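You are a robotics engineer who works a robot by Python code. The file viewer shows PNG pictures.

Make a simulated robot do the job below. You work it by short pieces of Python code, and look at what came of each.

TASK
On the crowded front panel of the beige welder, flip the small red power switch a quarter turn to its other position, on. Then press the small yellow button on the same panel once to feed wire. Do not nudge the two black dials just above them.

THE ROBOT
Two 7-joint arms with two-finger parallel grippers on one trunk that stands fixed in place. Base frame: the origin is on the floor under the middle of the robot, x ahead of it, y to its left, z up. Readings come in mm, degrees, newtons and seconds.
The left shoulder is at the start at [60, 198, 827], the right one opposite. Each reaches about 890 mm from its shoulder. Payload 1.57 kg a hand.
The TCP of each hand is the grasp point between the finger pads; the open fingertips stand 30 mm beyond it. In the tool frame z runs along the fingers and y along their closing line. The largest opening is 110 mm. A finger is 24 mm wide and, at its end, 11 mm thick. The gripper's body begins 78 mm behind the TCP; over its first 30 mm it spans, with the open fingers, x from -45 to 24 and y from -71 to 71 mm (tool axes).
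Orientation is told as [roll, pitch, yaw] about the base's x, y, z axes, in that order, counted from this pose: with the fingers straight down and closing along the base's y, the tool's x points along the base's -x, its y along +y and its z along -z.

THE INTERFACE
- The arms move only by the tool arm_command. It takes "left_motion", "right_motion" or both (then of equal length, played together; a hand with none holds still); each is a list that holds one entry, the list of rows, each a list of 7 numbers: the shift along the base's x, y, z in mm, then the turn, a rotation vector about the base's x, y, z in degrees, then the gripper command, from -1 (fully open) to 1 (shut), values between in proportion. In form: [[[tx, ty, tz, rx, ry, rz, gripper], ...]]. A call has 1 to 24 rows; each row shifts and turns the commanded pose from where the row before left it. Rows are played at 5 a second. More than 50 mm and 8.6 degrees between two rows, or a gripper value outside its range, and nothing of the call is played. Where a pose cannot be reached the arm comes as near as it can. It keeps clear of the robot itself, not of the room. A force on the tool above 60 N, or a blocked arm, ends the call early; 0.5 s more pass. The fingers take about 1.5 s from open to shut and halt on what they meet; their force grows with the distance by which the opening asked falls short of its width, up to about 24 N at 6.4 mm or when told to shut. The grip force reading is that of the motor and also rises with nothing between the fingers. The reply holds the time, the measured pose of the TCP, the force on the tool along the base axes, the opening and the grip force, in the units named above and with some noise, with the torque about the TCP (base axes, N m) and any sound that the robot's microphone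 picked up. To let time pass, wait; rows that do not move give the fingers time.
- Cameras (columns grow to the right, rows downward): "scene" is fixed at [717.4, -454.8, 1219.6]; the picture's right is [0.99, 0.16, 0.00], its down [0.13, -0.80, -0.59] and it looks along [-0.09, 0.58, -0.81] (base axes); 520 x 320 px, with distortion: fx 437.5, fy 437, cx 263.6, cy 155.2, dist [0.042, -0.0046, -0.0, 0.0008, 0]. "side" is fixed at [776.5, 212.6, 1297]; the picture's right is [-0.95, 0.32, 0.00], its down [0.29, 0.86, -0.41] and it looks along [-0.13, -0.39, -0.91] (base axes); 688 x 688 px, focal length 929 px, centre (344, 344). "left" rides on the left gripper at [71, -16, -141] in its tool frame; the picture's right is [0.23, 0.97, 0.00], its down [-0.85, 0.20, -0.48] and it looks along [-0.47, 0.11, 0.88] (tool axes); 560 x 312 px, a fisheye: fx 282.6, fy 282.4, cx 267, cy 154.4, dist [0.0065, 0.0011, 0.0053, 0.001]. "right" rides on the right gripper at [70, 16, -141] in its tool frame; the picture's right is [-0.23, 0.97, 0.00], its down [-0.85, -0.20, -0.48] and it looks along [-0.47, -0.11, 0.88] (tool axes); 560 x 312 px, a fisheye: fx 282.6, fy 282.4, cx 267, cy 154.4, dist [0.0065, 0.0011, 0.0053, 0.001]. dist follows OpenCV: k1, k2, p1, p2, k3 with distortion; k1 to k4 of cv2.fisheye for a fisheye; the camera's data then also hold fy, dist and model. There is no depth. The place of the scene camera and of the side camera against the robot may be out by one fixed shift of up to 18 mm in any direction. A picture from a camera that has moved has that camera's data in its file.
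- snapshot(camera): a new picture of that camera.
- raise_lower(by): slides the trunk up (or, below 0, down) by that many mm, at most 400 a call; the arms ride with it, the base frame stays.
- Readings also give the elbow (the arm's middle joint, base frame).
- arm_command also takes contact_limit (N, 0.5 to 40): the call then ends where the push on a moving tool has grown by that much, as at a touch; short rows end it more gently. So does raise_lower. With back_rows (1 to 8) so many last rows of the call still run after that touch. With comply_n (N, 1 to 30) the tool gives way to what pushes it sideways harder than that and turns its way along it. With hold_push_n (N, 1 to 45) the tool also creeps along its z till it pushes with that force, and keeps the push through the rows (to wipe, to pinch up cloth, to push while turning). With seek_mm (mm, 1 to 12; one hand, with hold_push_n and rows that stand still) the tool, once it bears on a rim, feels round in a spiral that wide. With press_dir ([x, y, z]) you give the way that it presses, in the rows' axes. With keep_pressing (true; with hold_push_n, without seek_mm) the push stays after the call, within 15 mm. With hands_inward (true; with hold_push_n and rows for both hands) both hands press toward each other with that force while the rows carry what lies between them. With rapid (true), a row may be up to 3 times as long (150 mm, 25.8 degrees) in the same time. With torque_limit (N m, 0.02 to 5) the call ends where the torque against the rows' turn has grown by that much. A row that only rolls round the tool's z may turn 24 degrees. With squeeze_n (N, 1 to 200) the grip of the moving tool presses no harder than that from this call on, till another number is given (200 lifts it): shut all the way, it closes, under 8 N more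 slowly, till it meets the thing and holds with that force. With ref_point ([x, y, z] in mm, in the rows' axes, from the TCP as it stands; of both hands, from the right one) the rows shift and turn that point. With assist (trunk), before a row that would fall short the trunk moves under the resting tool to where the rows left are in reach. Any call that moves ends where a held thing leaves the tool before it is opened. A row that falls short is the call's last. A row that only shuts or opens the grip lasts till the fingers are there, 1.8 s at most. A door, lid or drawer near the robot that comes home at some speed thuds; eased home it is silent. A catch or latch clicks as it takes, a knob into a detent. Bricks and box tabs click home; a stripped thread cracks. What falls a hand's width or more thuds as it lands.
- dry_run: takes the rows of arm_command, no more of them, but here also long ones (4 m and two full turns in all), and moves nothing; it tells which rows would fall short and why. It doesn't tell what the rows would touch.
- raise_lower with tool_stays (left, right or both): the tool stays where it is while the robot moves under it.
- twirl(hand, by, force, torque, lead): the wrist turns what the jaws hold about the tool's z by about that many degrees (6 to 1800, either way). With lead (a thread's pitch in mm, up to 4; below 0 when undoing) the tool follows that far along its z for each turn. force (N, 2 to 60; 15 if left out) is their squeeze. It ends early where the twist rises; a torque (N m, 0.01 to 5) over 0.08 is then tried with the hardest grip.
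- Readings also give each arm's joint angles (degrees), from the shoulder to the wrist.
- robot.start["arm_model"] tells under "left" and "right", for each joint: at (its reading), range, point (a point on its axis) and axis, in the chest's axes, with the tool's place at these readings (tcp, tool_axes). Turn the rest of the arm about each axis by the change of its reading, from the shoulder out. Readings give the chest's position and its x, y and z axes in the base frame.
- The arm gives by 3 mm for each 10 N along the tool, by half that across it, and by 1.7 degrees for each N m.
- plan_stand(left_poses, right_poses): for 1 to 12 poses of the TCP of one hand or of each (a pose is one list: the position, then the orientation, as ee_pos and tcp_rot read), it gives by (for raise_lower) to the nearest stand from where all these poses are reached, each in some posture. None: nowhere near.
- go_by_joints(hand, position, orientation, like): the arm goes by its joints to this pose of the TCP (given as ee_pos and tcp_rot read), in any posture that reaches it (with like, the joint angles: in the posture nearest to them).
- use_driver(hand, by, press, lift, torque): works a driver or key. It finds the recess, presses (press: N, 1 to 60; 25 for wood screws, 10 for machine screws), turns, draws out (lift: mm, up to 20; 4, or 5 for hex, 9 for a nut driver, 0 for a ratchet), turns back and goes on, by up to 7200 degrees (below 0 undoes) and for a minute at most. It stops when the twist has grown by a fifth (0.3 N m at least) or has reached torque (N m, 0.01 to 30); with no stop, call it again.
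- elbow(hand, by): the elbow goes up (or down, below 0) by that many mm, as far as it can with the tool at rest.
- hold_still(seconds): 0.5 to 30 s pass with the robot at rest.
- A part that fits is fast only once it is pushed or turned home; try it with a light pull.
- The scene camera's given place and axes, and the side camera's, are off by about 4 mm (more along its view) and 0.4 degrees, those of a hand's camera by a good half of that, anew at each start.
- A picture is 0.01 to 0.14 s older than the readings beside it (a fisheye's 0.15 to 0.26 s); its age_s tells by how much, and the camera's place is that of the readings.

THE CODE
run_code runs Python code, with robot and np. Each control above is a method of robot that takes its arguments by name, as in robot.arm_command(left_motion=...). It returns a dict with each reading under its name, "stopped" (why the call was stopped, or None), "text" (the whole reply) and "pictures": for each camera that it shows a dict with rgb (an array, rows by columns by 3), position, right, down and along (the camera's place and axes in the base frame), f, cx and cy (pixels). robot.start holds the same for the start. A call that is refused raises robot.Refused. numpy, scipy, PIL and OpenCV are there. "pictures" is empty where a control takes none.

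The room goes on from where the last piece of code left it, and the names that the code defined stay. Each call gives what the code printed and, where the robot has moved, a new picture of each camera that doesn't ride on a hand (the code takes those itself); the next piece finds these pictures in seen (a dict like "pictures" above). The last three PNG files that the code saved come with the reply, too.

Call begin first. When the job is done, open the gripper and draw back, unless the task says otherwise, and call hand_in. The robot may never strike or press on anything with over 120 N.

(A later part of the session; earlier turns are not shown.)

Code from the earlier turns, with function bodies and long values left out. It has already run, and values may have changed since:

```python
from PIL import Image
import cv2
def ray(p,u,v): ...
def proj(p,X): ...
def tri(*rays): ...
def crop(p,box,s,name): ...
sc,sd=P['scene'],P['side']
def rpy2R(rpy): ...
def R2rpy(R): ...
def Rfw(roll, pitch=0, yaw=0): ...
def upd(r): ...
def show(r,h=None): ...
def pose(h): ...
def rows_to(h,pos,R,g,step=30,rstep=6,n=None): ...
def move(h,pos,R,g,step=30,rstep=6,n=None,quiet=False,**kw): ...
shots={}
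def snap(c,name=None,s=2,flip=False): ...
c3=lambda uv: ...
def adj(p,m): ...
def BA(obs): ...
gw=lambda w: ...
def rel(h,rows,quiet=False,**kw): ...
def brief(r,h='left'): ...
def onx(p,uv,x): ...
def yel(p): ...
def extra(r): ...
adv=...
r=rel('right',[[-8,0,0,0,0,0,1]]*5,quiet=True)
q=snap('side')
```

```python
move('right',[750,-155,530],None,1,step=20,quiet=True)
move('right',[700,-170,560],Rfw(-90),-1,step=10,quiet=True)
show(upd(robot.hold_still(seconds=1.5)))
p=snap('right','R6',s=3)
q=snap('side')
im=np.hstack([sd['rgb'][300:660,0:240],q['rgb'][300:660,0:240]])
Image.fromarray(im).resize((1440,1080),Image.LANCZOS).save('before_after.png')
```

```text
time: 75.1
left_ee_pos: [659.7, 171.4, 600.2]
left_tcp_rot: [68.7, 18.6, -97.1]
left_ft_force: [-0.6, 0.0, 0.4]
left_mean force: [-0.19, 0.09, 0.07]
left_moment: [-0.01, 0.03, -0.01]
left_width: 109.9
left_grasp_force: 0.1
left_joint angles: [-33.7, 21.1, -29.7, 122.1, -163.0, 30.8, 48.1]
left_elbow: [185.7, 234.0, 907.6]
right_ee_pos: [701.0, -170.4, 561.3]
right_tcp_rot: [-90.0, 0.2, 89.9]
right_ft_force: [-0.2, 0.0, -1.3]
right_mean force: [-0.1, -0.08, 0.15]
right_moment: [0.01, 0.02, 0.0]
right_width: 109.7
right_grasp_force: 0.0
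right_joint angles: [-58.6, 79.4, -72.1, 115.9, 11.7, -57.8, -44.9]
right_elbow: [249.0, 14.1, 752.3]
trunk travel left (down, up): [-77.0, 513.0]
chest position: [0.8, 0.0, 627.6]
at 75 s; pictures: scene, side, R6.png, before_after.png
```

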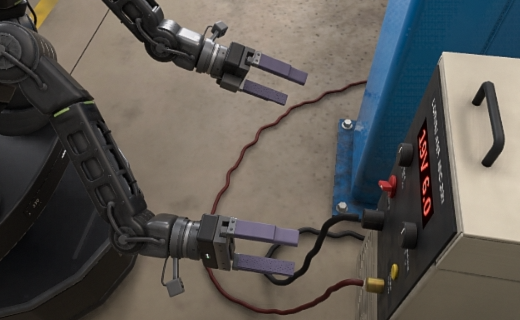

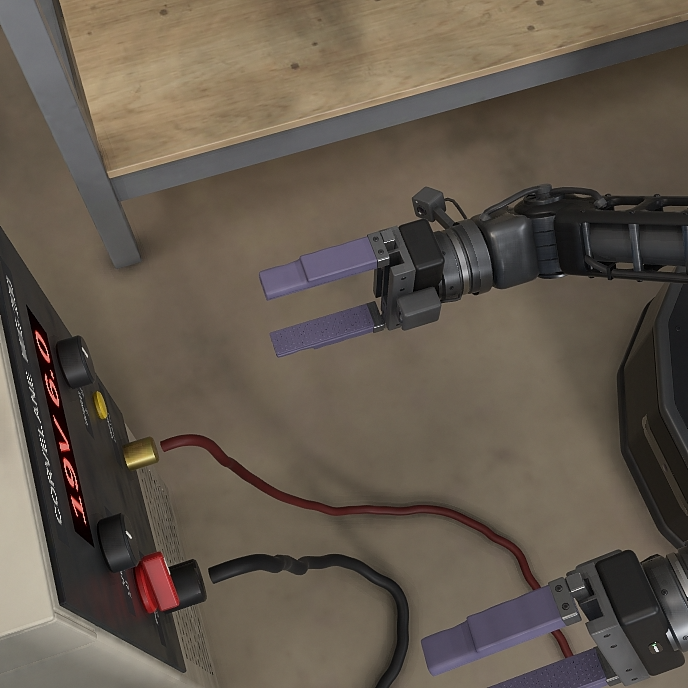

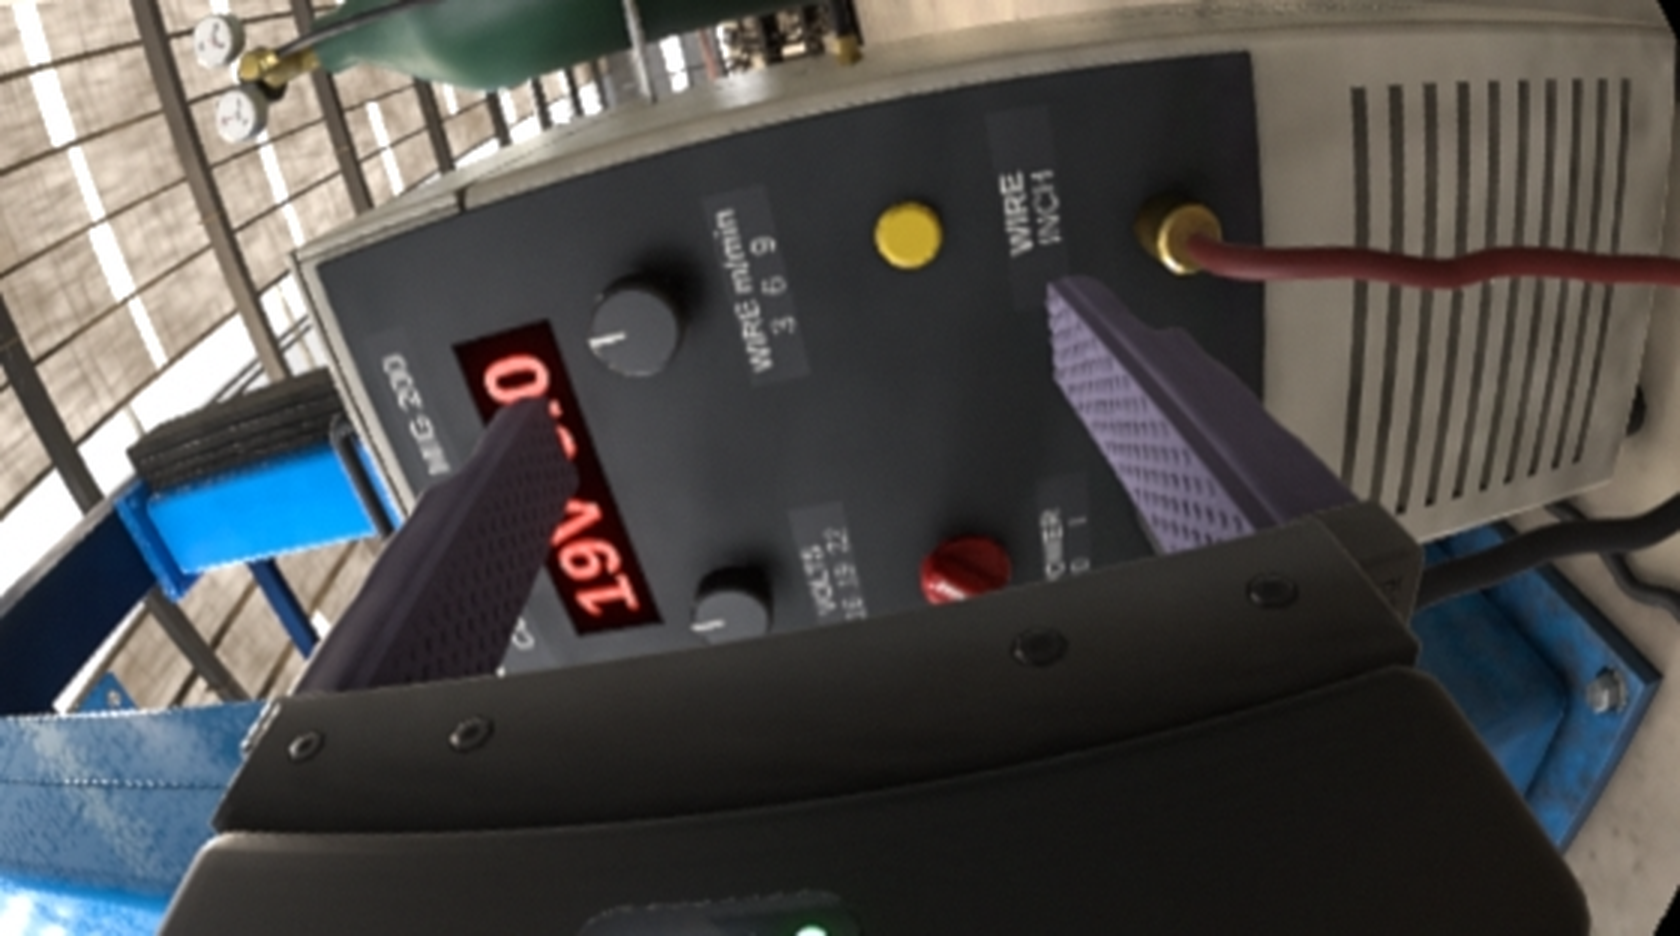

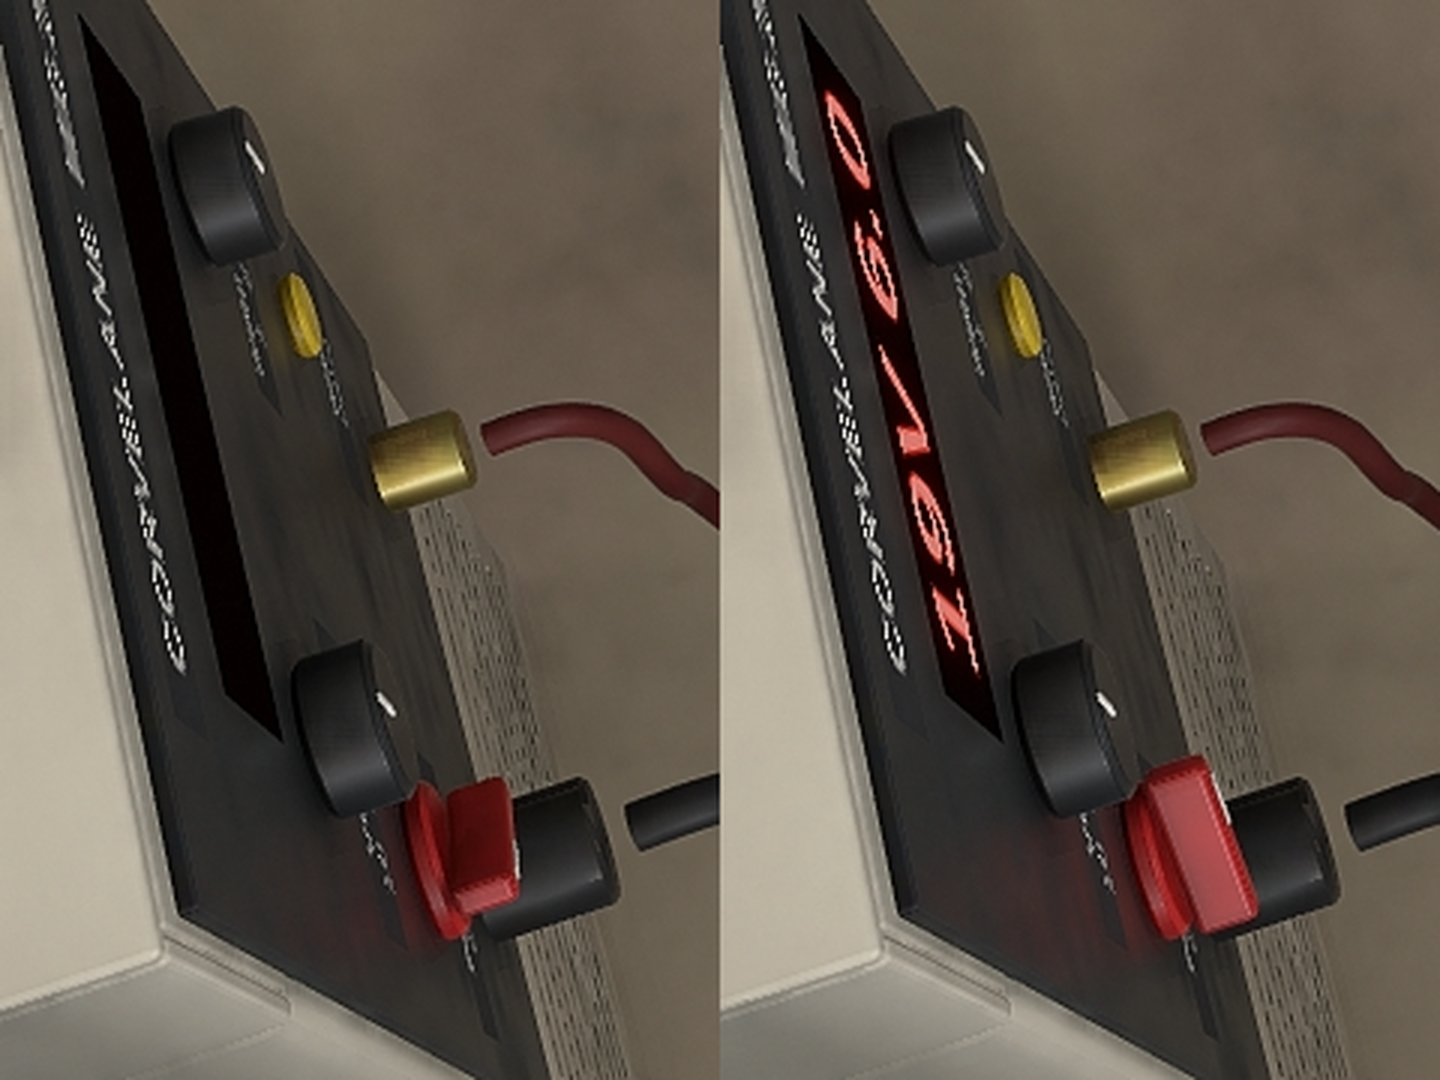

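Request:
hand_in()

```text
Handed in.
```

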